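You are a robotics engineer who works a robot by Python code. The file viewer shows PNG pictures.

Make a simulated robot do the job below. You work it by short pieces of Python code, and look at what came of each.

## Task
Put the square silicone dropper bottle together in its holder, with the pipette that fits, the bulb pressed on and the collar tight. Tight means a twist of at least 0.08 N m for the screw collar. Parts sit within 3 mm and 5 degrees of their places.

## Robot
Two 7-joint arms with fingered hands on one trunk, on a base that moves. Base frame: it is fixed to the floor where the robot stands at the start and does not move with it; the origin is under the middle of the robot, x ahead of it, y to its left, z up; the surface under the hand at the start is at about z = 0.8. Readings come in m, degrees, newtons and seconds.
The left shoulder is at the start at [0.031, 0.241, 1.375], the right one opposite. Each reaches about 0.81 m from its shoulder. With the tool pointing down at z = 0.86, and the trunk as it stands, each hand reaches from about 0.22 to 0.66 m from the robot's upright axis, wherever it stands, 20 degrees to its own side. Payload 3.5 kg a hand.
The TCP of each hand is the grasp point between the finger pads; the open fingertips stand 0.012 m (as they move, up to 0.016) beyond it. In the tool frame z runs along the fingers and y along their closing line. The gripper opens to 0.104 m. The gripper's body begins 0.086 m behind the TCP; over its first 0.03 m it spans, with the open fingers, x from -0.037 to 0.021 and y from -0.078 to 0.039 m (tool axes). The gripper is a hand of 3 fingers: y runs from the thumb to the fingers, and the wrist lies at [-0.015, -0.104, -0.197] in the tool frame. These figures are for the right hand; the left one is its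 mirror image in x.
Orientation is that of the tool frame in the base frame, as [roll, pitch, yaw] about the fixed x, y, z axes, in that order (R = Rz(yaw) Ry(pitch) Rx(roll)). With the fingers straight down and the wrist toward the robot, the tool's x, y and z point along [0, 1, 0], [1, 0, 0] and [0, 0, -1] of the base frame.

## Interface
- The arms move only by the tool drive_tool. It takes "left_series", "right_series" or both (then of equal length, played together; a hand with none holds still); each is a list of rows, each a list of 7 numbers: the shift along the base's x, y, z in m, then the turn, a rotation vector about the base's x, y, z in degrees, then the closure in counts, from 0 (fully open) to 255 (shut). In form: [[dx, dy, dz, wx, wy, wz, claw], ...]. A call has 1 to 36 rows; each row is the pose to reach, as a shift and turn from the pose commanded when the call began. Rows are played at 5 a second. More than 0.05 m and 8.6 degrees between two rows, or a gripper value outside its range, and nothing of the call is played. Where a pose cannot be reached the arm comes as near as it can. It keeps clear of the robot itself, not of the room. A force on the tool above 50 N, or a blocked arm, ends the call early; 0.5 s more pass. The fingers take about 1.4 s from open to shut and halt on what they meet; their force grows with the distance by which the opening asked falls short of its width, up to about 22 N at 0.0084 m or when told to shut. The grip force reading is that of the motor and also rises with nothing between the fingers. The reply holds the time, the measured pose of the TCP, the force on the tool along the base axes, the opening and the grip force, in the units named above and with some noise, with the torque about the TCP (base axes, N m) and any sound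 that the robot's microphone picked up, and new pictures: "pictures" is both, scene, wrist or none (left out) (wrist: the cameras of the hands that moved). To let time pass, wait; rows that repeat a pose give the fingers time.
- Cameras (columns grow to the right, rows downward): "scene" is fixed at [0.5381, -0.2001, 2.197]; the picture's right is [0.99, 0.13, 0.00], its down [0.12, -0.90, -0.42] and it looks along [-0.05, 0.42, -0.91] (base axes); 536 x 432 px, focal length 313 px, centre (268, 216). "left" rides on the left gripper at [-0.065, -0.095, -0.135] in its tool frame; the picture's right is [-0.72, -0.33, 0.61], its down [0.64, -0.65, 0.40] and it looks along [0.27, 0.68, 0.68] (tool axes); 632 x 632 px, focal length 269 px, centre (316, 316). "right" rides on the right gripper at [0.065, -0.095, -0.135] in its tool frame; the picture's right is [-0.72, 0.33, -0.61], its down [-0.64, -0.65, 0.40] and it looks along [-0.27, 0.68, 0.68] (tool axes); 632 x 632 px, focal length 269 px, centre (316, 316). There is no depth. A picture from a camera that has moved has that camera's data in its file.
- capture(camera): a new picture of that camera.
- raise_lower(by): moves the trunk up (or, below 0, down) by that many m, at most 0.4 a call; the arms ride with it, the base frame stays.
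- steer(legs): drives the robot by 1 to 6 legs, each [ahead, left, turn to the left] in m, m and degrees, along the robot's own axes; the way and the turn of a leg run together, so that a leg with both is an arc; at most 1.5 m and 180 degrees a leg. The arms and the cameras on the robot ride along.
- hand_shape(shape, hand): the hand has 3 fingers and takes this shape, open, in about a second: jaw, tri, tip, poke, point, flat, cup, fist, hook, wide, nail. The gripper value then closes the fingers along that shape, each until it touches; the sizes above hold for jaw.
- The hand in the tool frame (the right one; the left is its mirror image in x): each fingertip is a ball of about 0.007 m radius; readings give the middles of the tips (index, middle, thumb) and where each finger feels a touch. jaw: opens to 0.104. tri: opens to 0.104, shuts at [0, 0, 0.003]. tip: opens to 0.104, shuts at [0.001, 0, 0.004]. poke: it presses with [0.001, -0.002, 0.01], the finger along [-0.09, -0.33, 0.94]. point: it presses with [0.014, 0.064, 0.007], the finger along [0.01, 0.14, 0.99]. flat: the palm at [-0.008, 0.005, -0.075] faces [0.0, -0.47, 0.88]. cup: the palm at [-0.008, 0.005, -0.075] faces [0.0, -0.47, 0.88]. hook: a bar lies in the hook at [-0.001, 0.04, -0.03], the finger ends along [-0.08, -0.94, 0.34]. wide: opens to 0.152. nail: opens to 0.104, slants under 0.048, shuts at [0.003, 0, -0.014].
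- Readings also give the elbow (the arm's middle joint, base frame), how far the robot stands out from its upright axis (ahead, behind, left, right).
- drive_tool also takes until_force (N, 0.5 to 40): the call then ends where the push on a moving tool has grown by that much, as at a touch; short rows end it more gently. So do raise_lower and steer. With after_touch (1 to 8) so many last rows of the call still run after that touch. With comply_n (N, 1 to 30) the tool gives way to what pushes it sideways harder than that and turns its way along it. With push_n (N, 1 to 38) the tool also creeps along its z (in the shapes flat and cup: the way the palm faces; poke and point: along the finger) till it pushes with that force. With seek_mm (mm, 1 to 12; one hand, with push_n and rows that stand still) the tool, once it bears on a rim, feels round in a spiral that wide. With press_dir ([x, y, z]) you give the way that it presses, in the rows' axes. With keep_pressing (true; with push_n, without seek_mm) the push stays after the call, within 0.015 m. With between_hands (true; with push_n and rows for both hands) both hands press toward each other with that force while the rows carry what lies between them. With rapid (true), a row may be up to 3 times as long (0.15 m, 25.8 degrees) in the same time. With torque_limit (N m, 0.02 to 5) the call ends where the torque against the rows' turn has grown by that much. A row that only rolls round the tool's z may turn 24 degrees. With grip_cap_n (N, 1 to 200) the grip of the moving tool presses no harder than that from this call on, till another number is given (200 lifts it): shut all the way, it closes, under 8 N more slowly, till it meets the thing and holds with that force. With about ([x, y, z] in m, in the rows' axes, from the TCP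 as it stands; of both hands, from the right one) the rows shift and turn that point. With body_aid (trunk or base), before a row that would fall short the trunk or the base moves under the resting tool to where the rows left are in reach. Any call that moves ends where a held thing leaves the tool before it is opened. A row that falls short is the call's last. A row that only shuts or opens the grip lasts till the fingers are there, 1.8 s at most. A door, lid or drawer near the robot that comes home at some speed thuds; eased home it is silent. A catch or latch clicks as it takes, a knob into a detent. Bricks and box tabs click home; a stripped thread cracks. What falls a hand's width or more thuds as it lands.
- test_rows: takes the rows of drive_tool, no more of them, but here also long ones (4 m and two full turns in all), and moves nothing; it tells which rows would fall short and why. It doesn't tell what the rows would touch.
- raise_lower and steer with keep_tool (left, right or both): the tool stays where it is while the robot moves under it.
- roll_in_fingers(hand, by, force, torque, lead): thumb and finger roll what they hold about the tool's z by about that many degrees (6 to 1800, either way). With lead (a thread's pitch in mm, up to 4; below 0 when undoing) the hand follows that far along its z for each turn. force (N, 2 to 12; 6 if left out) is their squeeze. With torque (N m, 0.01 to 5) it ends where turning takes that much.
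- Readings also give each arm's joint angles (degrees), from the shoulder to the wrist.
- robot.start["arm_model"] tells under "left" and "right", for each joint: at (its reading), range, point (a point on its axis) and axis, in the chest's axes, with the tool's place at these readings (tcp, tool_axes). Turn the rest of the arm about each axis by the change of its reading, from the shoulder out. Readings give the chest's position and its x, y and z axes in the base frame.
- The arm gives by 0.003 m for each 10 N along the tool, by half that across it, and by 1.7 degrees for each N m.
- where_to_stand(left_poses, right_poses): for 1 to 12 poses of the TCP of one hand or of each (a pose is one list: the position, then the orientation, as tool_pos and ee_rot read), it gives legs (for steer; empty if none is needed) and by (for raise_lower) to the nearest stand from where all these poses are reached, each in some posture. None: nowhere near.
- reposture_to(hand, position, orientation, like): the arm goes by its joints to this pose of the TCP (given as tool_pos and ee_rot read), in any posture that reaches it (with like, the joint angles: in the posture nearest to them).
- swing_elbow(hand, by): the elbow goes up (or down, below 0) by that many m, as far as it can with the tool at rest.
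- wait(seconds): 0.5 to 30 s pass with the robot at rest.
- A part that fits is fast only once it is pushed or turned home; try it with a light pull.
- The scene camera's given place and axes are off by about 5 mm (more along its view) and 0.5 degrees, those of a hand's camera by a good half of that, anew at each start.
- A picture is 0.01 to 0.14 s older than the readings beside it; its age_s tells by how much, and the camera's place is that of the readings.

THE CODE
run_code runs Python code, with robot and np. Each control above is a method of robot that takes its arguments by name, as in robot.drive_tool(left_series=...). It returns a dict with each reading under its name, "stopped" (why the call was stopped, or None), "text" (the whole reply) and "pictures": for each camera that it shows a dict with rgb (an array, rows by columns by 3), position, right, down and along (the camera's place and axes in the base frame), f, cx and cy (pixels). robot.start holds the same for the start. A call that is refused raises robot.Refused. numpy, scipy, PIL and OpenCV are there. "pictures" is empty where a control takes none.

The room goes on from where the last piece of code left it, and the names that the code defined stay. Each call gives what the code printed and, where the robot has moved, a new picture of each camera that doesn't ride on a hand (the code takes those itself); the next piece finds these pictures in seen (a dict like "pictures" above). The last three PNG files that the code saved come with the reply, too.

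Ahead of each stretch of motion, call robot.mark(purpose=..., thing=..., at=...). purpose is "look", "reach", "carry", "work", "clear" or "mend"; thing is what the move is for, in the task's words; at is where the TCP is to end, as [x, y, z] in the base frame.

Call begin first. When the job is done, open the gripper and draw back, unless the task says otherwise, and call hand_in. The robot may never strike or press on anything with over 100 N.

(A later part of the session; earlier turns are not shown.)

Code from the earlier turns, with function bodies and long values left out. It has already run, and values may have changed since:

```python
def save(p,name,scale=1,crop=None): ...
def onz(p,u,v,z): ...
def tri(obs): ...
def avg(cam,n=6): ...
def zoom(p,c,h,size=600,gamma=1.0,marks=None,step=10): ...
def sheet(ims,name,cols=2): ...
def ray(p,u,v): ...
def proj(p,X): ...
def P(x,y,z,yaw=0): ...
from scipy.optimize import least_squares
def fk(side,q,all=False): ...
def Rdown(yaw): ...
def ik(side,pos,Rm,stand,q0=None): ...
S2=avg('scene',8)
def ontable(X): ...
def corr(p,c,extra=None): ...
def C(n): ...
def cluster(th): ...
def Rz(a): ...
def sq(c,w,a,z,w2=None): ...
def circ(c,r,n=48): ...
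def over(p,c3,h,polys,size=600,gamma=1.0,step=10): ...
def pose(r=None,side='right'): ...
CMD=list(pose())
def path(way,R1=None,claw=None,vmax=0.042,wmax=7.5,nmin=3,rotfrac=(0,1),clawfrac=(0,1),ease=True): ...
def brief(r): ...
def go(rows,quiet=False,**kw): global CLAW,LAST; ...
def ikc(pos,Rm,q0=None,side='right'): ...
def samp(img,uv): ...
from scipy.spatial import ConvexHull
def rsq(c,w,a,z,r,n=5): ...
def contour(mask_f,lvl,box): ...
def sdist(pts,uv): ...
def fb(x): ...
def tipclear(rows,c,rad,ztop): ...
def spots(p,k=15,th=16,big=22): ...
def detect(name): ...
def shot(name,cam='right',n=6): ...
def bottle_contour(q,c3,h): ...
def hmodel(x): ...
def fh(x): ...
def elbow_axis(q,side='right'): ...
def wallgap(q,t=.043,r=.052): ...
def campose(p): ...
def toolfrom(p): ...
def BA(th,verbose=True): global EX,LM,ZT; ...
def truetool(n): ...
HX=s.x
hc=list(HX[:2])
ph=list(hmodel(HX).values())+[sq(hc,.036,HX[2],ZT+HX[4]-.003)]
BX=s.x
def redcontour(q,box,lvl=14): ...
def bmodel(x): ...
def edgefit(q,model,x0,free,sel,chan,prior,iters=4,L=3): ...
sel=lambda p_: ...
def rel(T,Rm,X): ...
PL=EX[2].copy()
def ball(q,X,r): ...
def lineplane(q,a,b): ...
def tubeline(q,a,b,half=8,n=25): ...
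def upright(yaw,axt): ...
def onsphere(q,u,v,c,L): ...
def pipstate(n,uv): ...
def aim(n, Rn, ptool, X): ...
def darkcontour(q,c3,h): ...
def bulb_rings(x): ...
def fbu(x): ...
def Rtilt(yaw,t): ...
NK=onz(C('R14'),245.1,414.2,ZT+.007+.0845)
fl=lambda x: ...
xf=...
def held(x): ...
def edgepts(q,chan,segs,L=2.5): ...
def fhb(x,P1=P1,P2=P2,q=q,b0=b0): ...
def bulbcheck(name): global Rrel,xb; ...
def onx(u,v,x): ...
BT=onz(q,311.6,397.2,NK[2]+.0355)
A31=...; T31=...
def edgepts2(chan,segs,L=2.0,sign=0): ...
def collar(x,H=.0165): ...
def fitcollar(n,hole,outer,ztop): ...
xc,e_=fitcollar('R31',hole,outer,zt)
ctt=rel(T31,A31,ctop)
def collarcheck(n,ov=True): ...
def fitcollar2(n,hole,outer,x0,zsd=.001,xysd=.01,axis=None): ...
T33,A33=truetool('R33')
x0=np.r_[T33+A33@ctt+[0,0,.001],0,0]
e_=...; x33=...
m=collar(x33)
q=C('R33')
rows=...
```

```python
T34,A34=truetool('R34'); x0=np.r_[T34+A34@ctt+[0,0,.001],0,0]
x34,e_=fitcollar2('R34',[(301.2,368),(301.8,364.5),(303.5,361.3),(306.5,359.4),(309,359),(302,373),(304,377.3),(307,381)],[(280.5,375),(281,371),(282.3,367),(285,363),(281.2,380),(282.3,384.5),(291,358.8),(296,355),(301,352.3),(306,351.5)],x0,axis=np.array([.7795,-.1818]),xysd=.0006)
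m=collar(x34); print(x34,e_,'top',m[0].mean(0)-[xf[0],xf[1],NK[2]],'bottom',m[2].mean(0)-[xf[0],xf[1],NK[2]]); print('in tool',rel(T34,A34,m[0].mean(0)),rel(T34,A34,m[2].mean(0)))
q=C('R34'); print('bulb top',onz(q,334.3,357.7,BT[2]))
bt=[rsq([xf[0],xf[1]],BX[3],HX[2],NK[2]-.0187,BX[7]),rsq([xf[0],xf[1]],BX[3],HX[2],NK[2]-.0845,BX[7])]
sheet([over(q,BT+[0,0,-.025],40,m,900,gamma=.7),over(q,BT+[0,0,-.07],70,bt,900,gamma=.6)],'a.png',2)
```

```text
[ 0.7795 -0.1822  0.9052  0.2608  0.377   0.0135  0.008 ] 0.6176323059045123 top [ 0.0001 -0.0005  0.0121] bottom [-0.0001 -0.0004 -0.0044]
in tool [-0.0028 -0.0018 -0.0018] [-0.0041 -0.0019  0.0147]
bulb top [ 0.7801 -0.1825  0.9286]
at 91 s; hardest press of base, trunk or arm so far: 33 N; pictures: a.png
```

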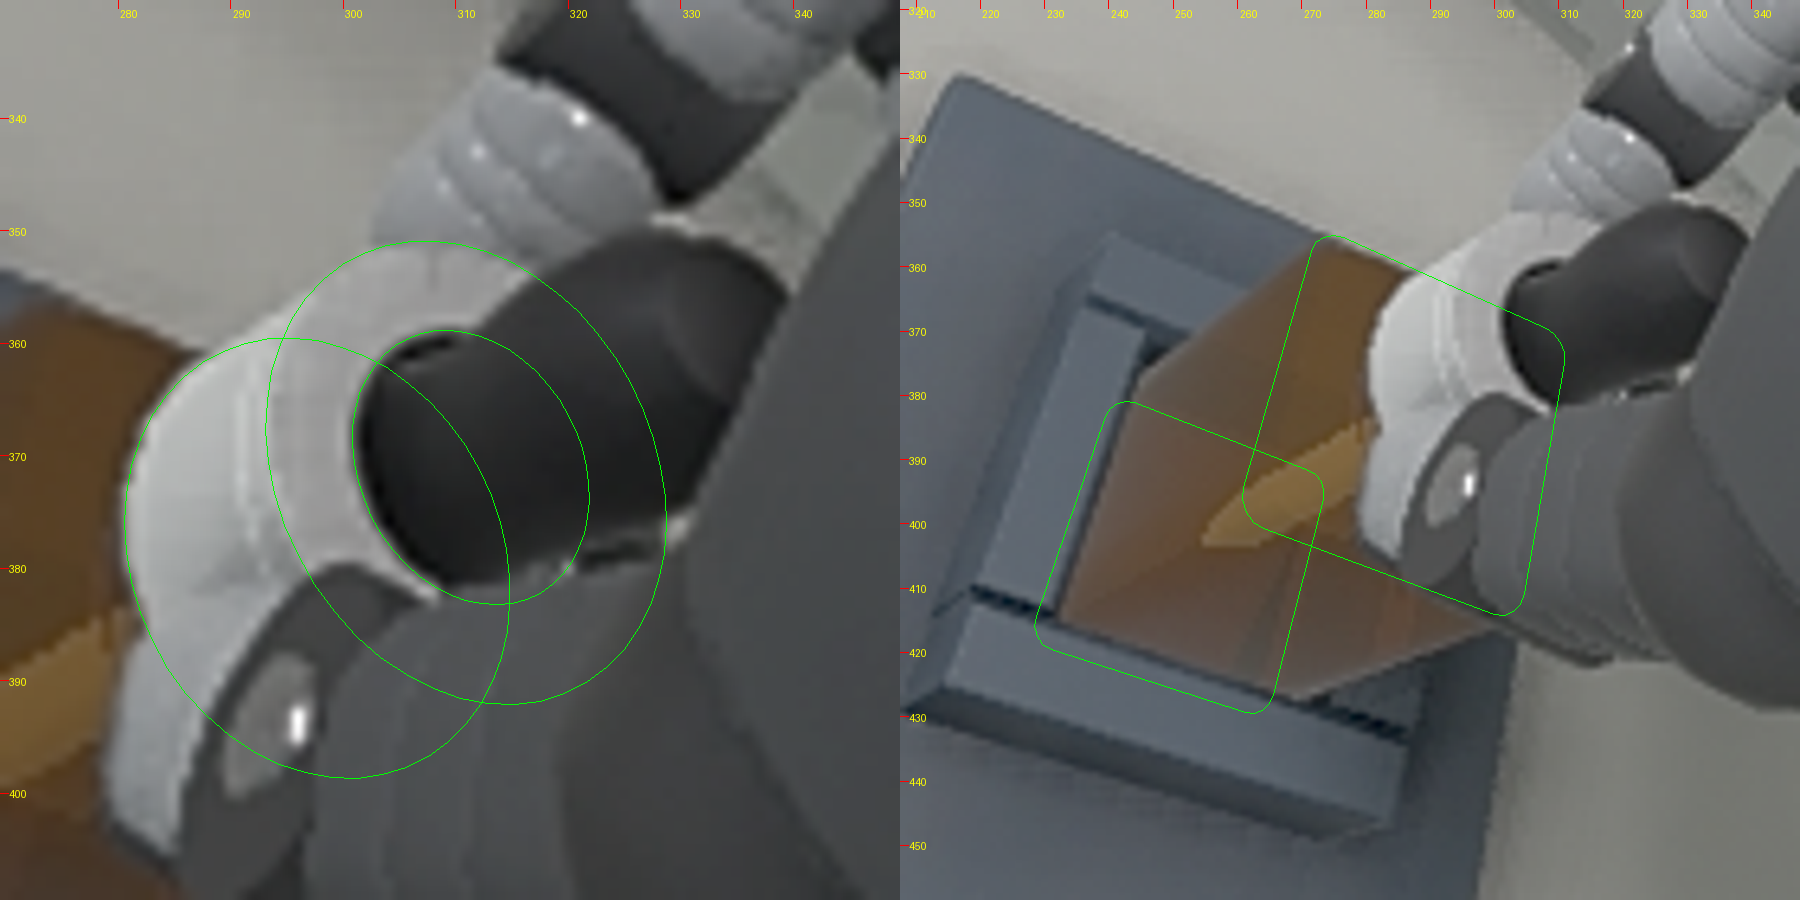

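```python
robot.mark(purpose='work',thing='screw the collar tight',at=[0.781,-0.182,0.898])
d=Rdown(10)@np.array([-.0028,-.0004,0]); 
r=go([[0,0,0,0,0,0,172],list(d)+[0,0,0,172]])
p=shot('R35'); BA(0.002,False); T35,A35=truetool('R35'); cc=np.array([.7795,-.1820,x34[2]-.005]); print('collar in tool',rel(T35,A35,cc))
q=C('R35'); sheet([over(q,BT+[0,0,-.025],48,m,900,gamma=.7),over(q,BT+[0,0,-.025],48,[],900,gamma=.7)],'b.png',2)
if np.linalg.norm(rel(T35,A35,cc)[:2]-[0,-.0012])<.0016:
    r=robot.roll_in_fingers(hand='right',by=360,force=6,torque=0.12,lead=3); brief(r); LAST=r; CMD[:]=pose(r); print(r['stopped'])
    p=shot('R36'); BA(0.002,False); q=C('R36'); print(truetool('R36')[0])
    sheet([over(q,BT+[0,0,-.025],48,m,900,gamma=.7),over(q,BT+[0,0,-.025],48,[],900,gamma=.7)],'a.png',2)
```

```text
clock: 92.6
right_tool_pos: [0.7793, -0.1826, 0.9031]
right_ee_rot: [-180.0, -5.0, 100.0]
right_force: [-0.6, 0.8, -0.1]
right_ft_torque: [0.02, 0.0, 0.0]
right_gripper_width: 0.0335
right_finger_force: 0.0
right_shape: tip
right_fingertips: [[-0.0002, 0.0242, 0.0041], [-0.0086, -0.0037, -0.0479], [0.0, -0.0249, 0.003]]
right_joint angles: [-0.6, 45.1, 48.1, 79.7, 47.6, -72.8, -10.5]
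right_elbow: [0.4093, -0.2049, 1.0324]
right joints allow a turn about the tool's z of: [130.0, -50.0]
hardest press of base, trunk or arm so far: 33 N
stops so far: 1
stopped None | meas-cmd mm [-0.6 -0.9 -1. ]
collar in tool [ 0.0002 -0.0006  0.0029]
clock: 117.3
right_tool_pos: [0.7795, -0.1825, 0.8996]
right_ee_rot: [-180.0, -4.9, 100.0]
right_force: [-0.8, -0.2, -0.3]
right_mean force: [0.16, 0.06, 0.06]
right_ft_torque: [0.0, 0.0, 0.0]
right_gripper_width: 0.031
right_finger_force: 0.1
right_shape: tip
right_fingertips: [[0.0061, 0.0216, 0.0041], [-0.0086, -0.0028, -0.0462], [-0.0064, -0.0234, 0.0032]]
right_joint angles: [-0.5, 44.9, 47.8, 79.4, 47.5, -72.4, -10.7]
right_elbow: [0.4124, -0.2054, 1.0338]
hardest press of base, trunk or arm so far: 33 N
stops so far: 1
fingers rolled: 359.0
strokes: 11
None
[ 0.7806 -0.1823  0.9   ]
at 117 s; hardest press of base, trunk or arm so far: 33 N; pictures: scene, b.png, a.png
```

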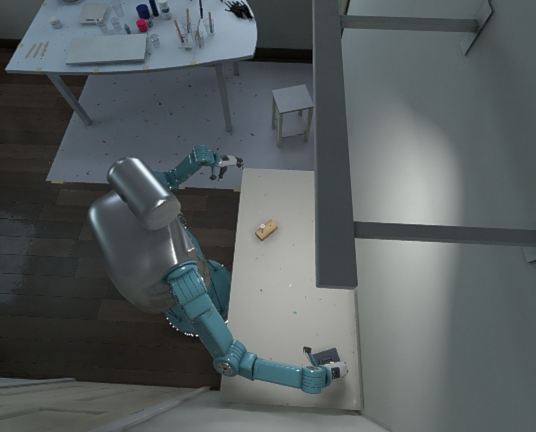

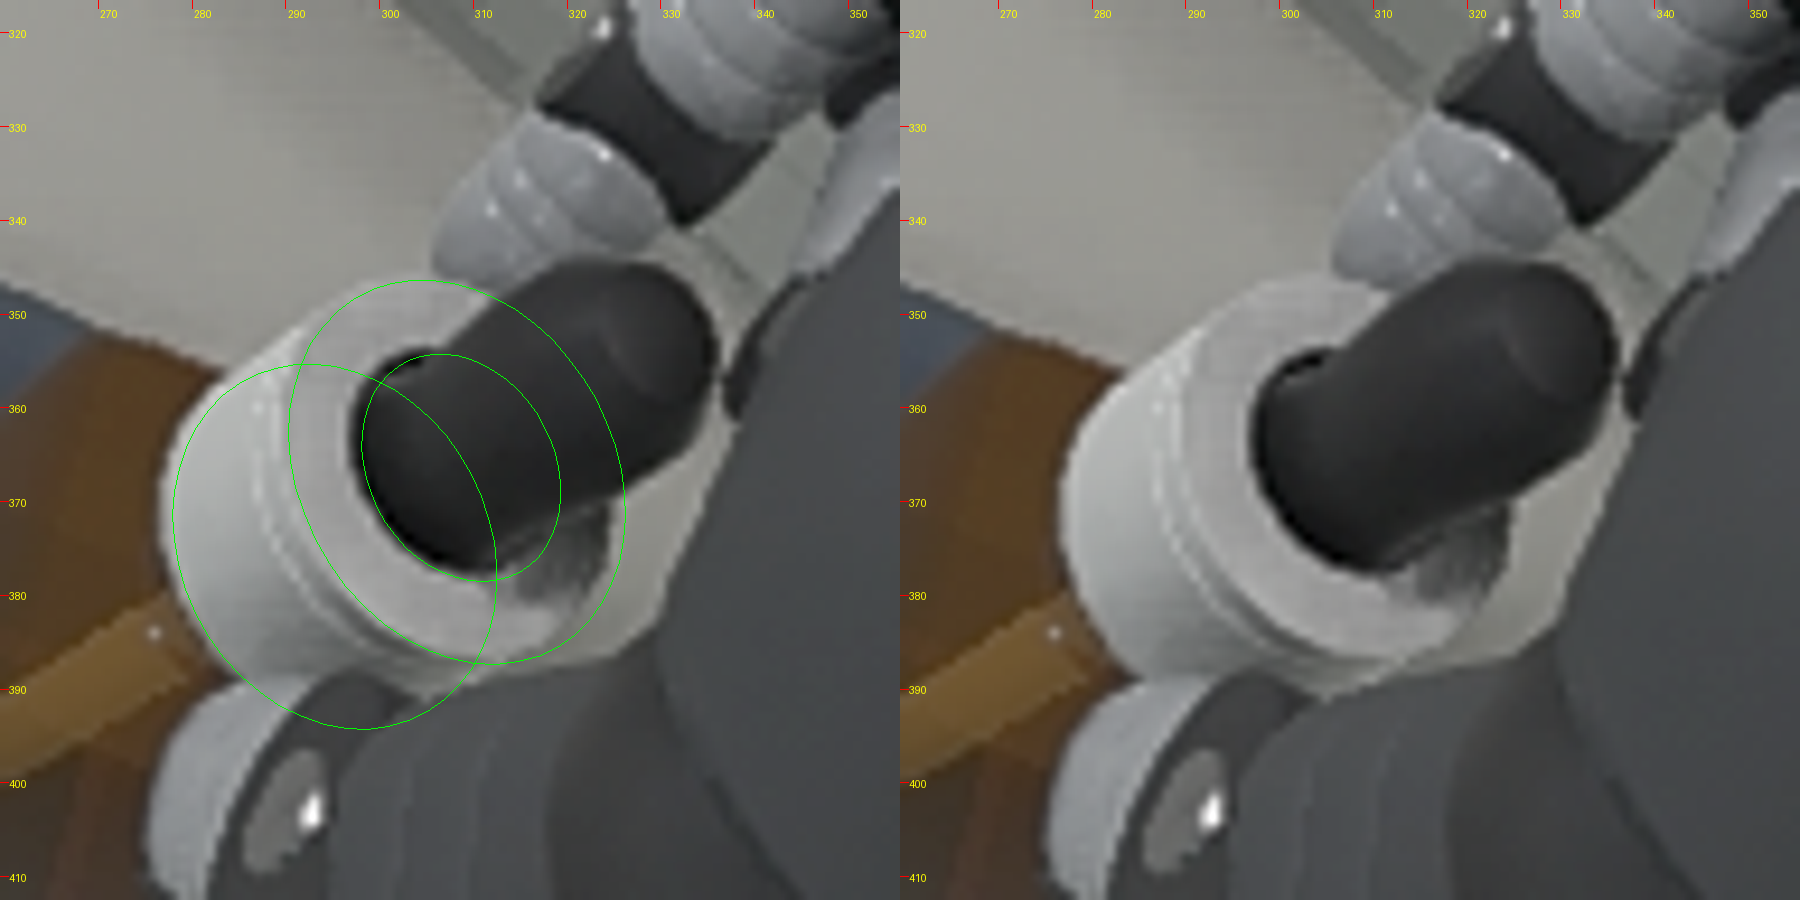

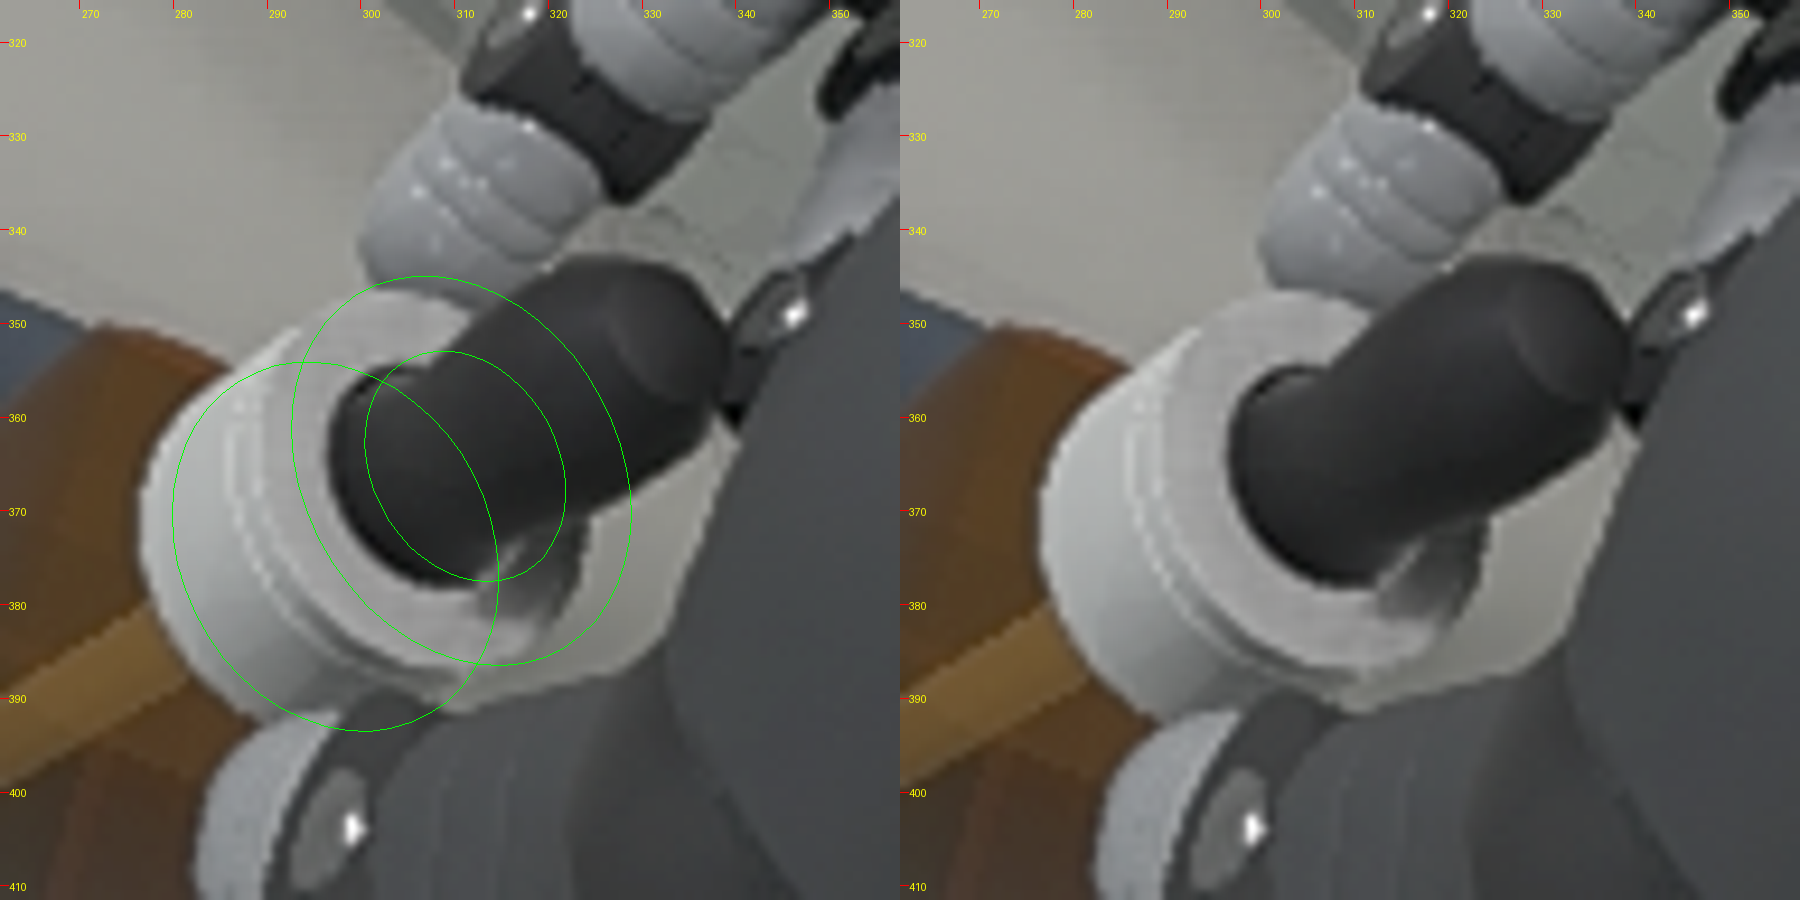

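```python
r=robot.roll_in_fingers(hand='right',by=360,force=8,torque=0.12,lead=3); brief(r); LAST=r; CMD[:]=pose(r); print(r['stopped'])
p=shot('R37'); BA(0.002,False); q=C('R37'); print(truetool('R37')[0])
sheet([over(q,BT+[0,0,-.025],48,m,900,gamma=.7),over(q,BT+[0,0,-.05],80,bt,900,gamma=.7)],'a.png',2)
```

```text
clock: 141.5
right_tool_pos: [0.7794, -0.1822, 0.8995]
right_ee_rot: [179.6, -5.1, 102.9]
right_force: [-0.2, -0.1, 0.0]
right_mean force: [0.33, 0.24, 0.11]
right_ft_torque: [-0.01, -0.01, 0.01]
right_gripper_width: 0.0344
right_finger_force: 0.0
right_shape: tip
right_fingertips: [[0.0001, 0.0235, 0.0036], [-0.0086, -0.0039, -0.0475], [0.0003, -0.023, 0.0024]]
right_joint angles: [-1.6, 46.2, 47.5, 78.0, 51.2, -71.4, -13.7]
right_elbow: [0.4103, -0.2079, 1.0361]
hardest press of base, trunk or arm so far: 33 N
stops so far: 1
fingers rolled: 110.0
strokes: 4
stopped: the twist at the wrist rose to the torque asked for
the twist at the wrist rose to the torque asked for
[ 0.7803 -0.1819  0.9002]
at 142 s; hardest press of base, trunk or arm so far: 33 N; pictures: scene, a.png
```

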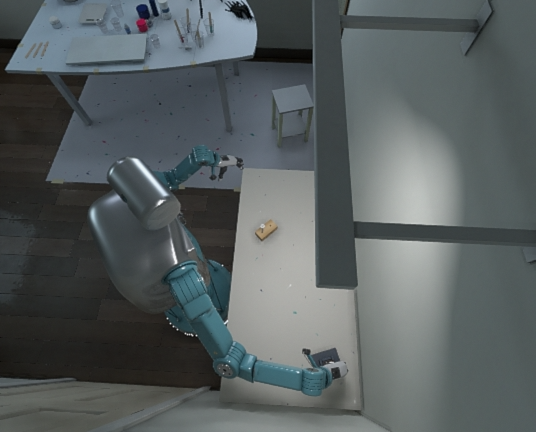

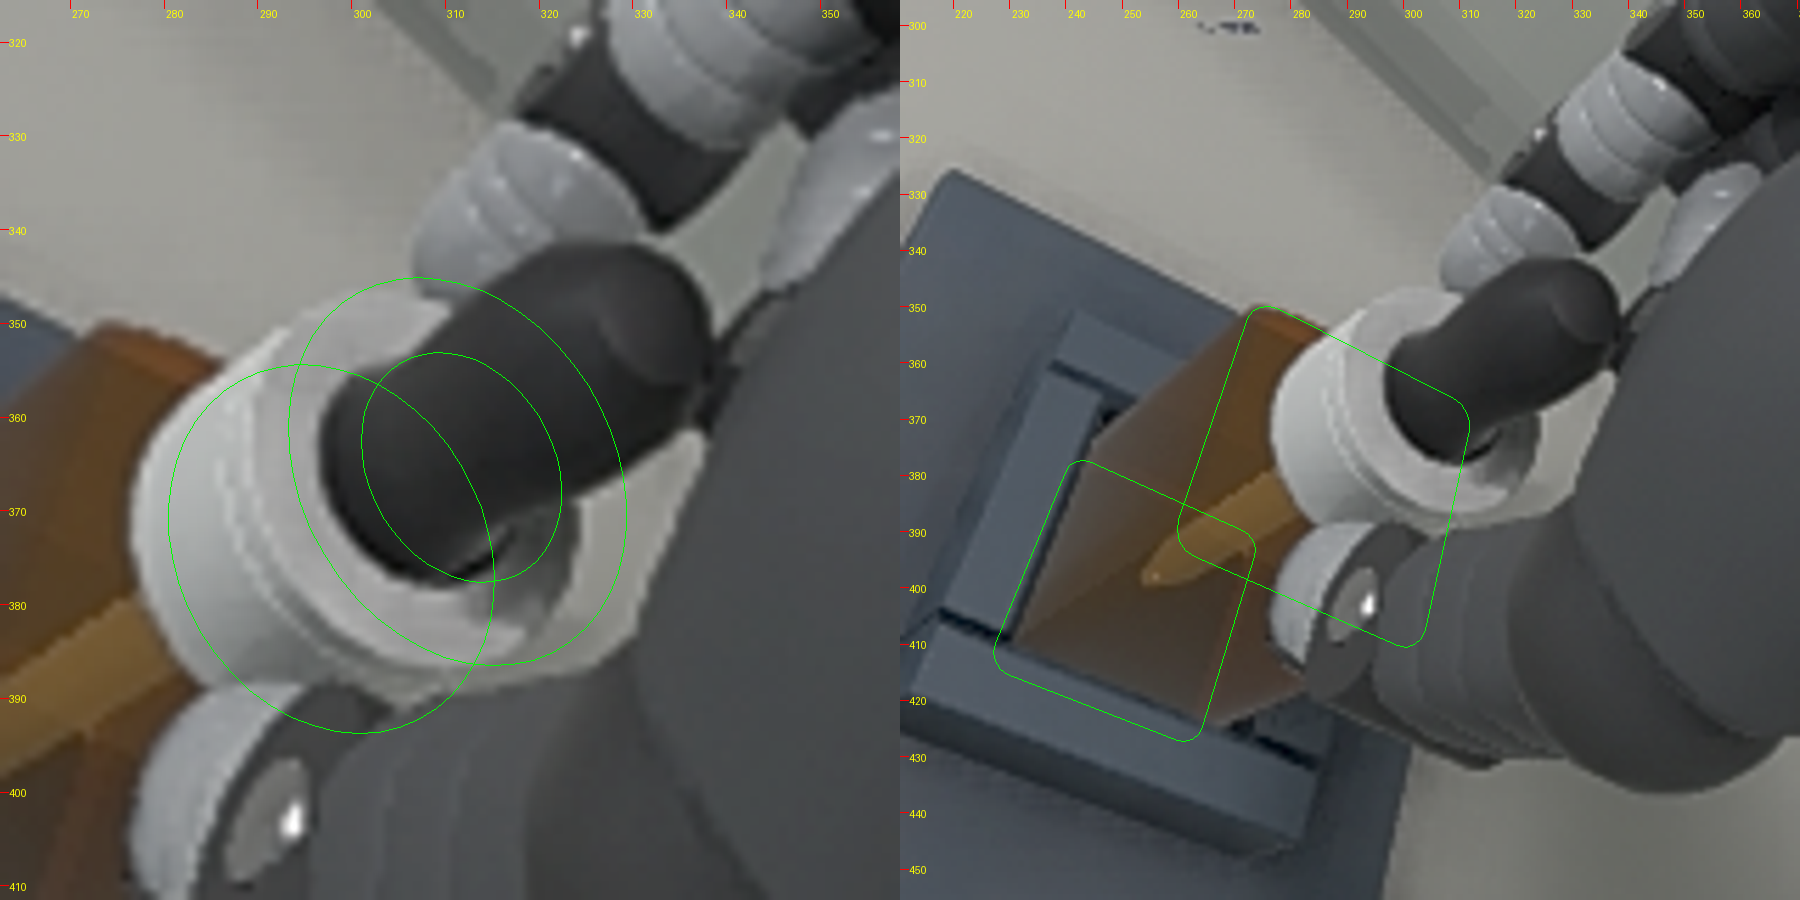

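```python
def autofit(n,x0,selh,selo,iters=3):
    q=C(n); g=q['rgb'].astype(float).mean(2); x=np.array(x0[:5],float)
    for it in range(iters):
        mm=[proj(q,a) for a in collar(np.r_[x,.0135,.008])]; c=mm[1].mean(0)
        Ph=edgepts2(g,[(c,p_) for p_ in mm[1] if selh(p_-c)],sign=1)
        al=np.r_[mm[0],mm[2]]; hv=al[ConvexHull(al).vertices]; Po=edgepts2(g,[(c+[-6,3],p_) for p_ in hv if selo(p_-c)],sign=-1)
        def f(y):
            m_=[proj(q,a) for a in collar(np.r_[y,.0135,.008])]
            return np.r_[sdist(Ph,m_[1])/.2,sdist(Po,np.r_[m_[0],m_[2]])/.25,(y[:2]-[.7795,-.1816])/.0003,y[3:5]/5]
        s=least_squares(f,x,x_scale=[.001]*3+[1,1],loss='soft_l1'); x=s.x
    return np.r_[x,.0135,.008],np.median(abs(s.fun))
ims=[]
for n,dz in (('R35',.0113),('R36',.0083),('R37',.0075)):
    x,e_=autofit(n,[.7795,-.1816,NK[2]+dz,0,0],lambda d:d[0]<-2 or (d[1]>9 and d[0]<3),lambda d:(d[0]<-18 and d[1]<18) or (d[0]>12 and 6<d[1]<17))
    print(n,'top over neck mm',round((x[2]-NK[2])*1000,2),x[:2],'tilt',x[3:5],e_); ims.append(over(C(n),BT+[0,0,-.025],40,collar(x),600,gamma=.7))
x37=x; sheet(ims,'a.png',3)
```

```text
R35 top over neck mm 15.44 [ 0.7769 -0.1806] tilt [-1.0591 -1.1472] 0.8236303276382912
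R36 top over neck mm 8.1 [ 0.7796 -0.1814] tilt [-0.1749 -0.4564] 0.605802126550703
R37 top over neck mm 13.17 [ 0.7761 -0.1803] tilt [-1.1682 -2.2387] 0.6534257563632195
at 142 s; hardest press of base, trunk or arm so far: 33 N; pictures: a.png
```

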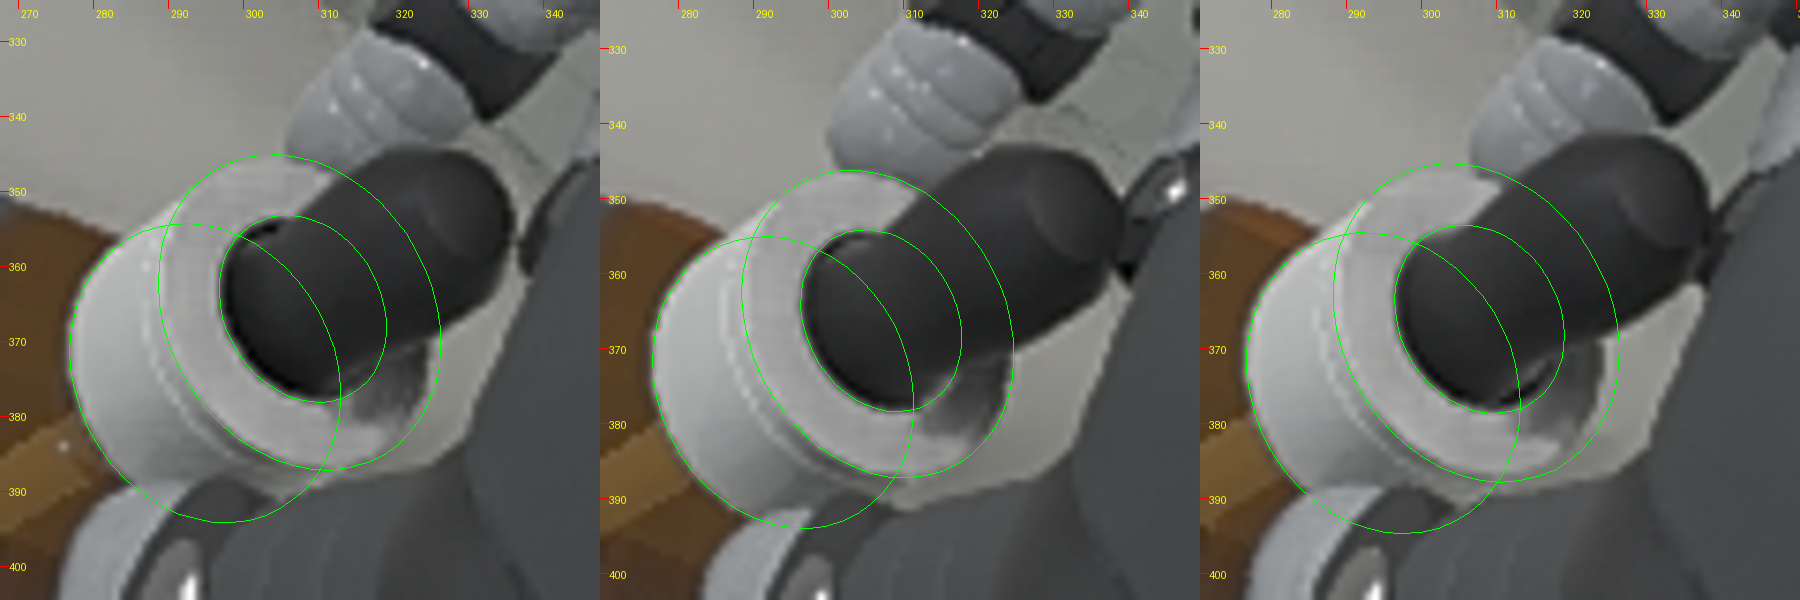

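```python
ims=[]
for n,dz in (('R35',.0113),('R36',.0083),('R37',.0075)):
    x,e_=autofit(n,[.7795,-.1816,NK[2]+dz,0,0],lambda d:d[0]<-2 or (d[1]>9 and d[0]<3),lambda d:(d[0]<-18 and 0<d[1]<18) or (d[0]<-22 and d[1]<18))
    print(n,'top over neck mm',round((x[2]-NK[2])*1000,2),x[:2],'tilt',x[3:5],e_); ims.append(over(C(n),BT+[0,0,-.025],40,collar(x),600,gamma=.7))
x37=x; sheet(ims,'a.png',3)
T37,A37=truetool('R37'); print('collar axis at pinch, in tool',rel(T37,A37,x37[:3]-[0,0,.005]),'bulb top',onz(C('R37'),332.3,349.8,BT[2]))
```

```text
R35 top over neck mm 11.59 [ 0.7795 -0.1812] tilt [ 0.0315 -0.3085] 0.5610861601596753
R36 top over neck mm 8.23 [ 0.7795 -0.1814] tilt [-0.1544 -0.3904] 0.5441979859384389
R37 top over neck mm 8.11 [ 0.7795 -0.181 ] tilt [ 0.2009 -0.8563] 0.6048962170531524
collar axis at pinch, in tool [ 0.0006 -0.0007  0.004 ] bulb top [ 0.7791 -0.1807  0.9286]
at 142 s; hardest press of base, trunk or arm so far: 33 N; pictures: a.png
```

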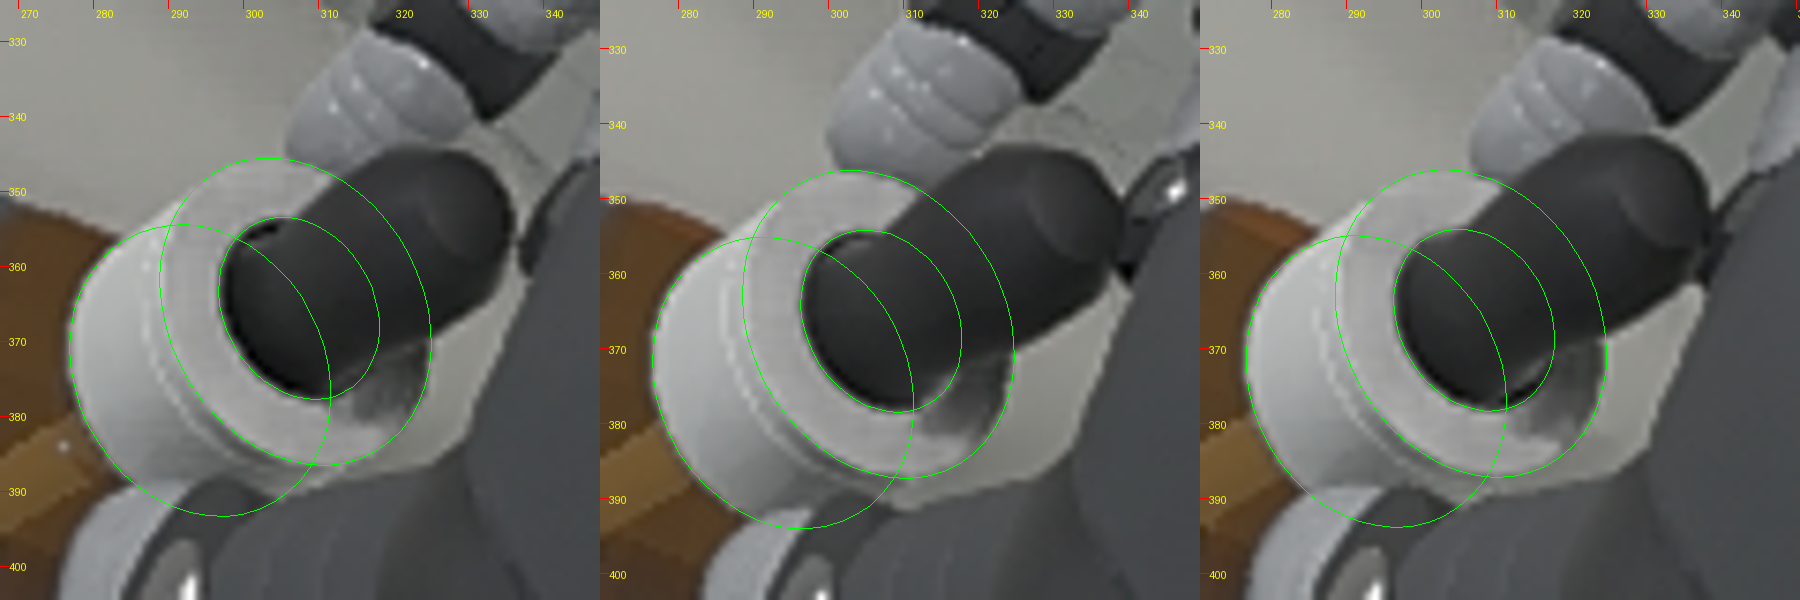

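```python
robot.mark(purpose='work',thing='check that the collar is tight with a measured twist',at=list(CMD[0]))
CLAW=170
r=go([[0,0,0,0,0,0,255]],grip_cap_n=14,quiet=True); print(r['right_finger_force'],r['right_ft_torque'],r.get('right_touch'))
rows=[[0,0,0,0,0,-a,255] for a in np.arange(1.5,22,1.5)]
r=go(rows,torque_limit=0.11)
tq=[r['right_ft_torque'][2]]
for i in range(3):
    r=robot.wait(seconds=0.5); LAST=r; tq.append(r['right_ft_torque'][2])
print('twist about z',tq,np.mean(tq)); brief(r)
```

```text
14.0 [0.0, -0.05, 0.08] [[-0.0001, 0.0127, 0.004], None, [0.0009, -0.0141, 0.0037]]
clock: 146.9
right_tool_pos: [0.7792, -0.1827, 0.8994]
right_ee_rot: [179.6, -5.4, 85.8]
right_force: [0.1, 0.6, -0.2]
right_ft_torque: [0.02, -0.04, 0.14]
right_gripper_width: 0.0215
right_finger_force: 14.2
right_shape: tip
right_fingertips: [[0.0006, 0.0167, 0.004], [-0.0084, -0.0016, -0.0584], [-0.0021, -0.0199, 0.0025]]
right_touch: [[-0.0001, 0.0117, 0.0045], -, [-0.0031, -0.0134, 0.0023]]
right_joint angles: [-1.2, 42.0, 46.9, 85.7, 36.4, -72.3, 7.3]
right_elbow: [0.4041, -0.1984, 1.0178]
right joints allow a turn about the tool's z of: [120.0, -70.0]
hardest press of base, trunk or arm so far: 33 N
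stops so far: 1
stopped in row 13 (right hand): the torque grew by the amount asked; the commanded pose is now the measured one
stopped stopped in row 13 (right hand): the torque grew by the amount asked; the commanded pose is now the measured one | meas-cmd mm [0. 0. 0.]
twist about z [0.14, 0.16, 0.13, 0.16] 0.14750000000000002
clock: 148.4
right_tool_pos: [0.7792, -0.1829, 0.8995]
right_ee_rot: [179.7, -5.2, 86.0]
right_force: [0.0, 0.3, 0.4]
right_mean force: [0.46, 0.12, -0.08]
right_ft_torque: [0.0, -0.02, 0.16]
right_gripper_width: 0.0207
right_finger_force: 14.4
right_shape: tip
right_fingertips: [[0.0006, 0.0167, 0.004], [-0.0084, -0.0016, -0.0584], [-0.0008, -0.018, 0.003]]
right_touch: [[0.0006, 0.0119, 0.004], -, [-0.0012, -0.0137, 0.0021]]
right_joint angles: [-1.2, 42.0, 46.9, 85.7, 36.4, -72.3, 7.2]
right_elbow: [0.4041, -0.1984, 1.0178]
hardest press of base, trunk or arm so far: 33 N
stops so far: 1
at 148 s; hardest press of base, trunk or arm so far: 33 N; pictures: scene
```

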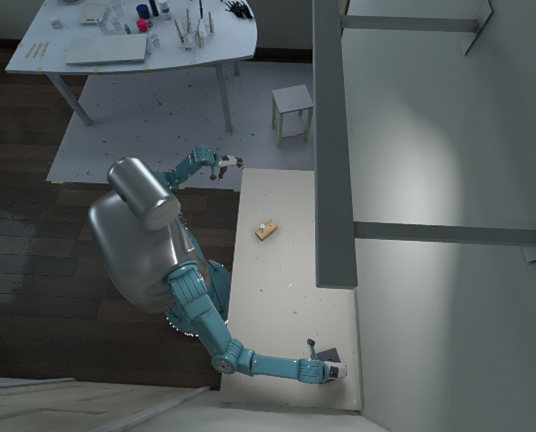

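```python
CMD[:]=pose(LAST)
robot.mark(purpose='clear',thing='the finished dropper bottle',at=[0.70,-0.10,0.985])
CLAW=110
rows=[[0,0,0,0,0,0,110]]+path([CMD[0]+[0,0,.03],CMD[0]+[-.012,.012,.062],[.70,-.10,.985]],Rdown(0),claw=0,rotfrac=(.35,1),clawfrac=(.35,1),vmax=.03)
t=robot.test_rows(right_series=rows)['text']; print(len(rows),t)
if 'every row' in t:
    r=go(rows); print('wall gap',wallgap(r['right_joint angles'])); p=shot('R38'); BA(0.002,False); q=C('R38'); save(p,'r.png',1.6)
    S9=avg('scene',8); L13=shot('L13','left')
    bt2=[rsq(hc,BX[3],HX[2],NK[2]-.0187,BX[7])]
    sheet([over(q,BT+[0,0,-.06],75,ph[:1]+bt2+collar(x37)+[circ([xf[0],xf[1],BT[2]],.0044)],900,gamma=.65),over(q,BT+[0,0,-.06],75,[],900,gamma=.65)],'a.png',2)
    sheet([zoom(S2,(290,300),110,700,step=20),zoom(S9,(290,300),110,700,step=20),over(C('L13'),PL+[0,0,-.05],90,[PL],700,step=20)],'b.png',3)
```

```text
8 every row is in reach
right fingertips at the last pose, as now bent (base frame): [[0.716, -0.1, 0.981], [0.698, -0.109, 1.044], [0.681, -0.101, 0.983]]
clock: 151.7
right_tool_pos: [0.6992, -0.1, 0.9849]
right_ee_rot: [179.8, -0.1, 89.5]
right_force: [0.0, -0.9, -0.7]
right_ft_torque: [0.03, -0.02, -0.03]
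right_gripper_width: 0.0974
right_finger_force: 0.1
right_shape: tip
right_fingertips: [[0.0003, 0.0585, 0.0029], [-0.0089, -0.0051, -0.0466], [0.0002, -0.0592, 0.0012]]
right_joint angles: [-5.6, 41.1, 45.6, 119.2, 33.1, -95.9, 22.6]
right_elbow: [0.3853, -0.2067, 1.0192]
right joints allow a turn about the tool's z of: [40.0, -140.0]
hardest press of base, trunk or arm so far: 33 N
stops so far: 1
stopped None | meas-cmd mm [-0.8  0.  -0.1]
wall gap 0.107
at 152 s; hardest press of base, trunk or arm so far: 33 N; pictures: scene, r.png, a.png
```

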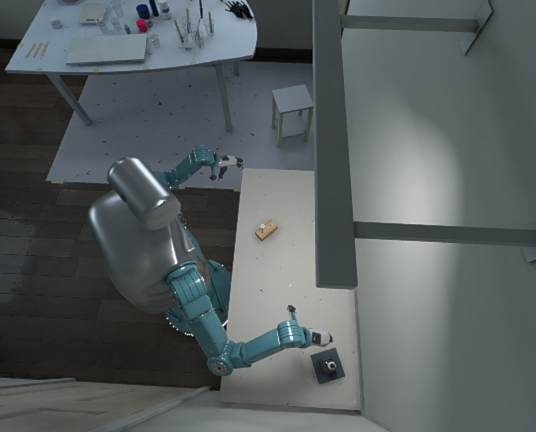

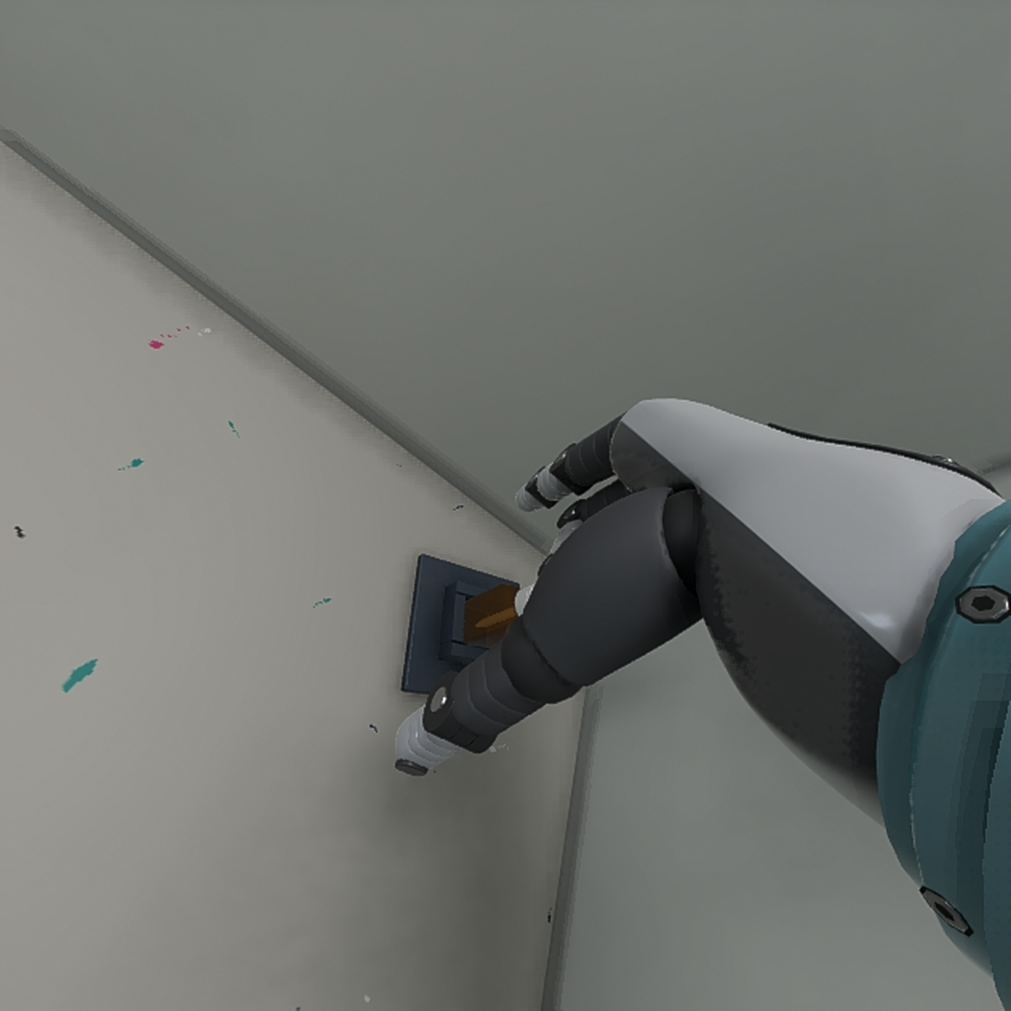

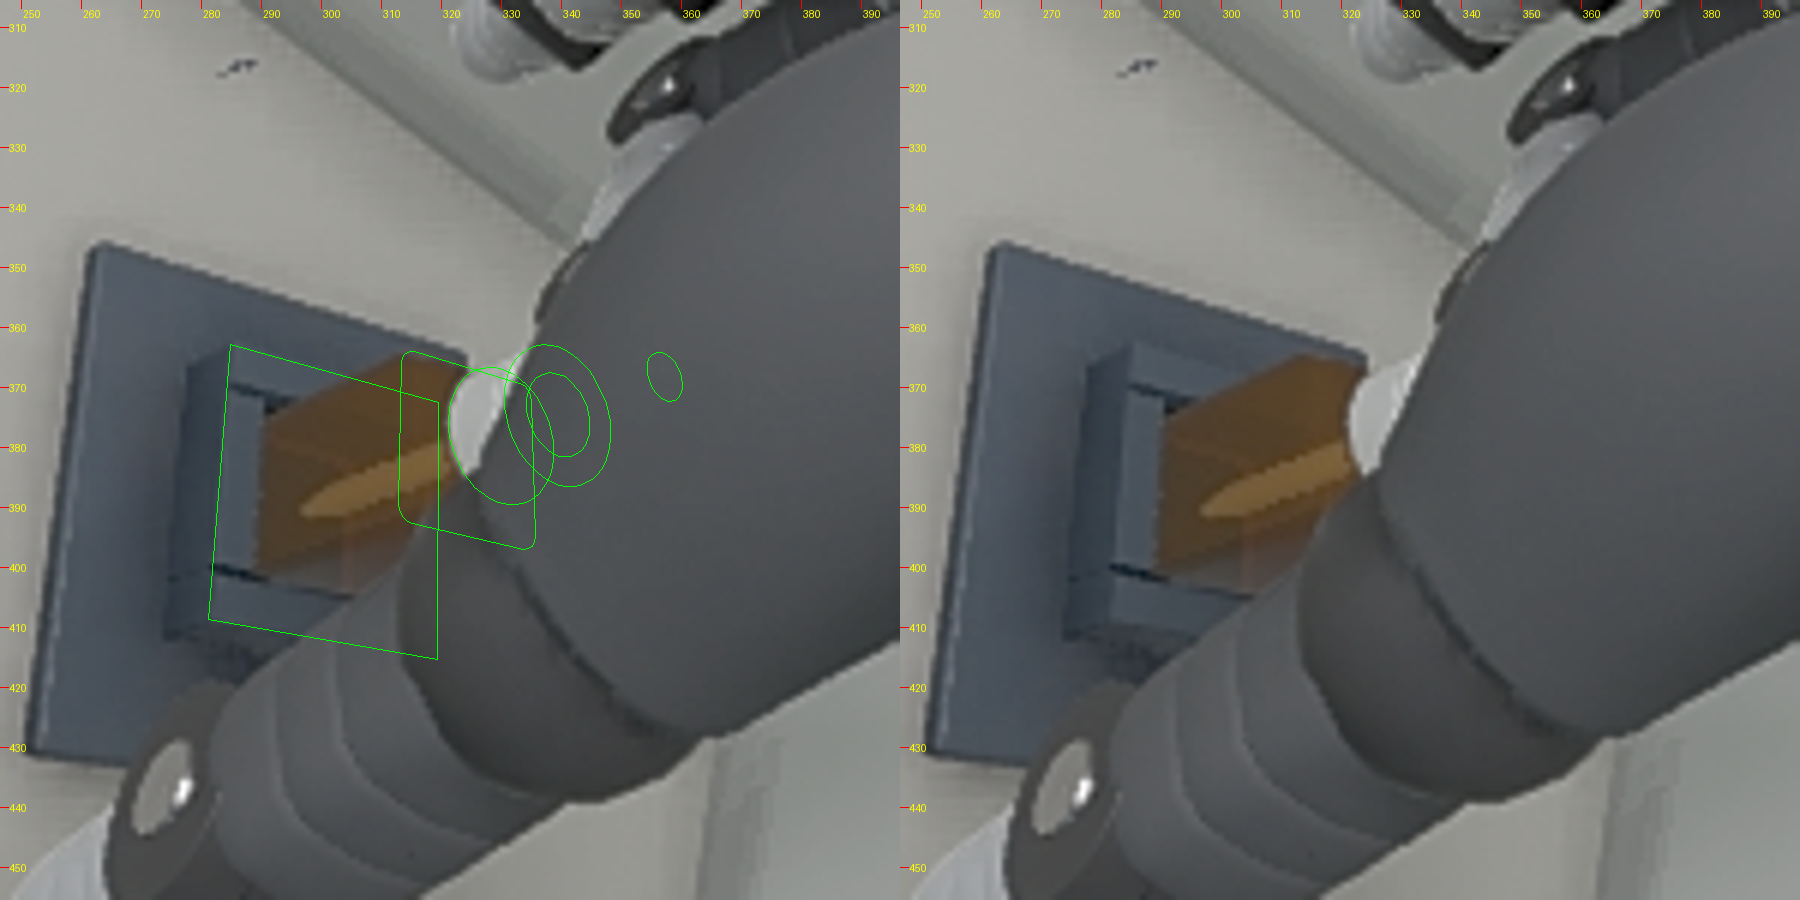

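```python
SC9=corr(S9,'scene')
sheet([zoom(S2,(328,366),22,600),over(SC9,BT,22,[BT],600),zoom(S2,(266,229),22,600),over(SC9,PL+[0,0,-.04],22,[PL],600)],'final.png',2)
```

```text
at 152 s; hardest press of base, trunk or arm so far: 33 N; pictures: final.png
```

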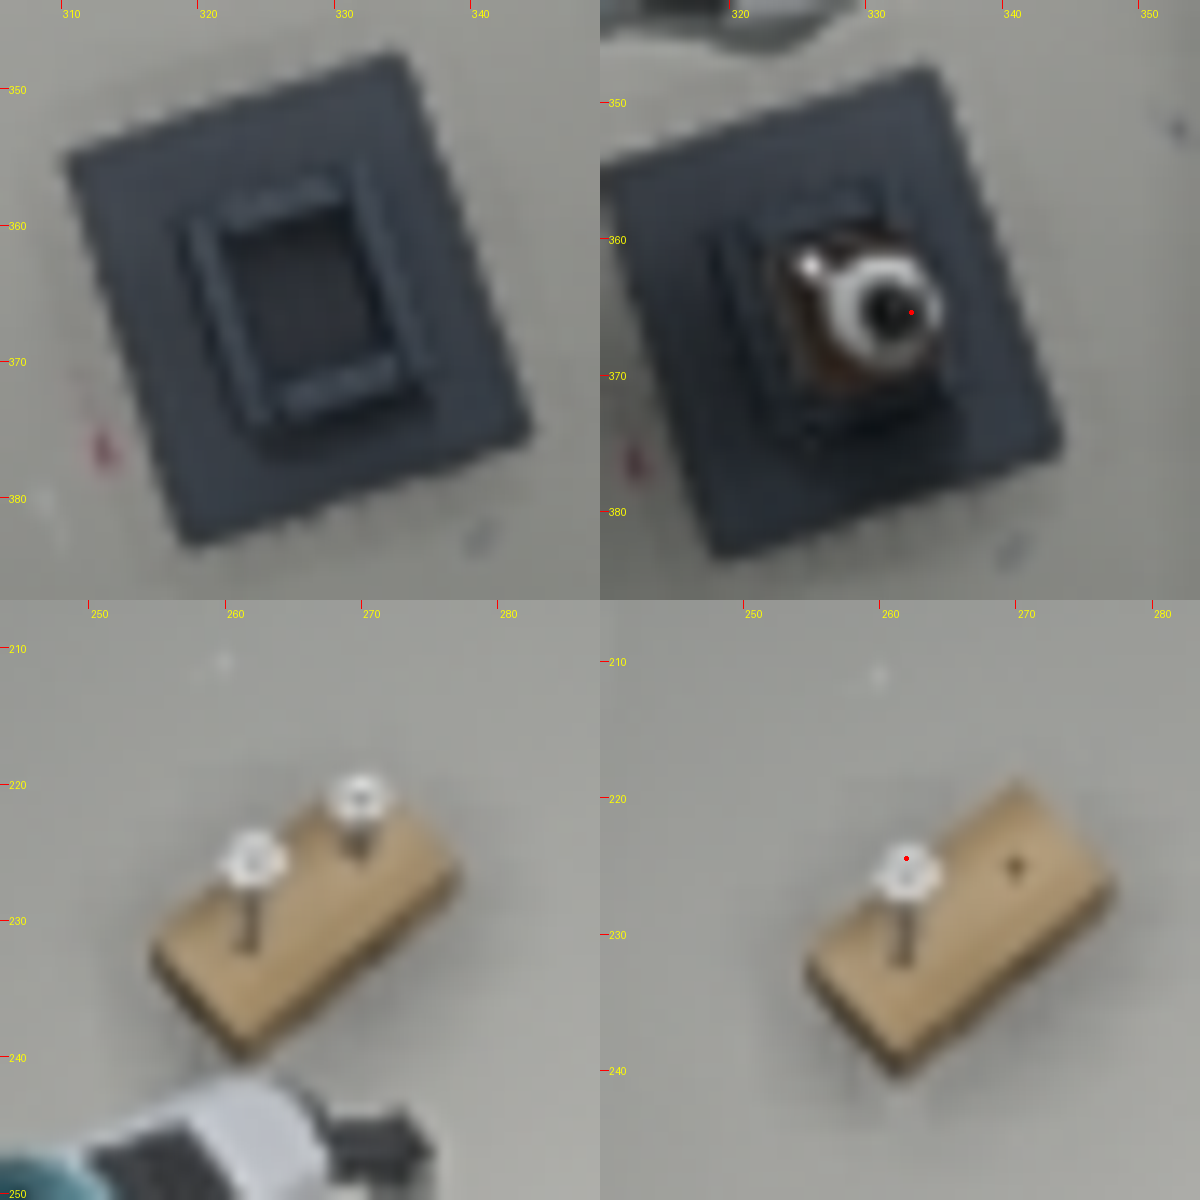

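Request:
hand_in()

```text
Handed in.
```

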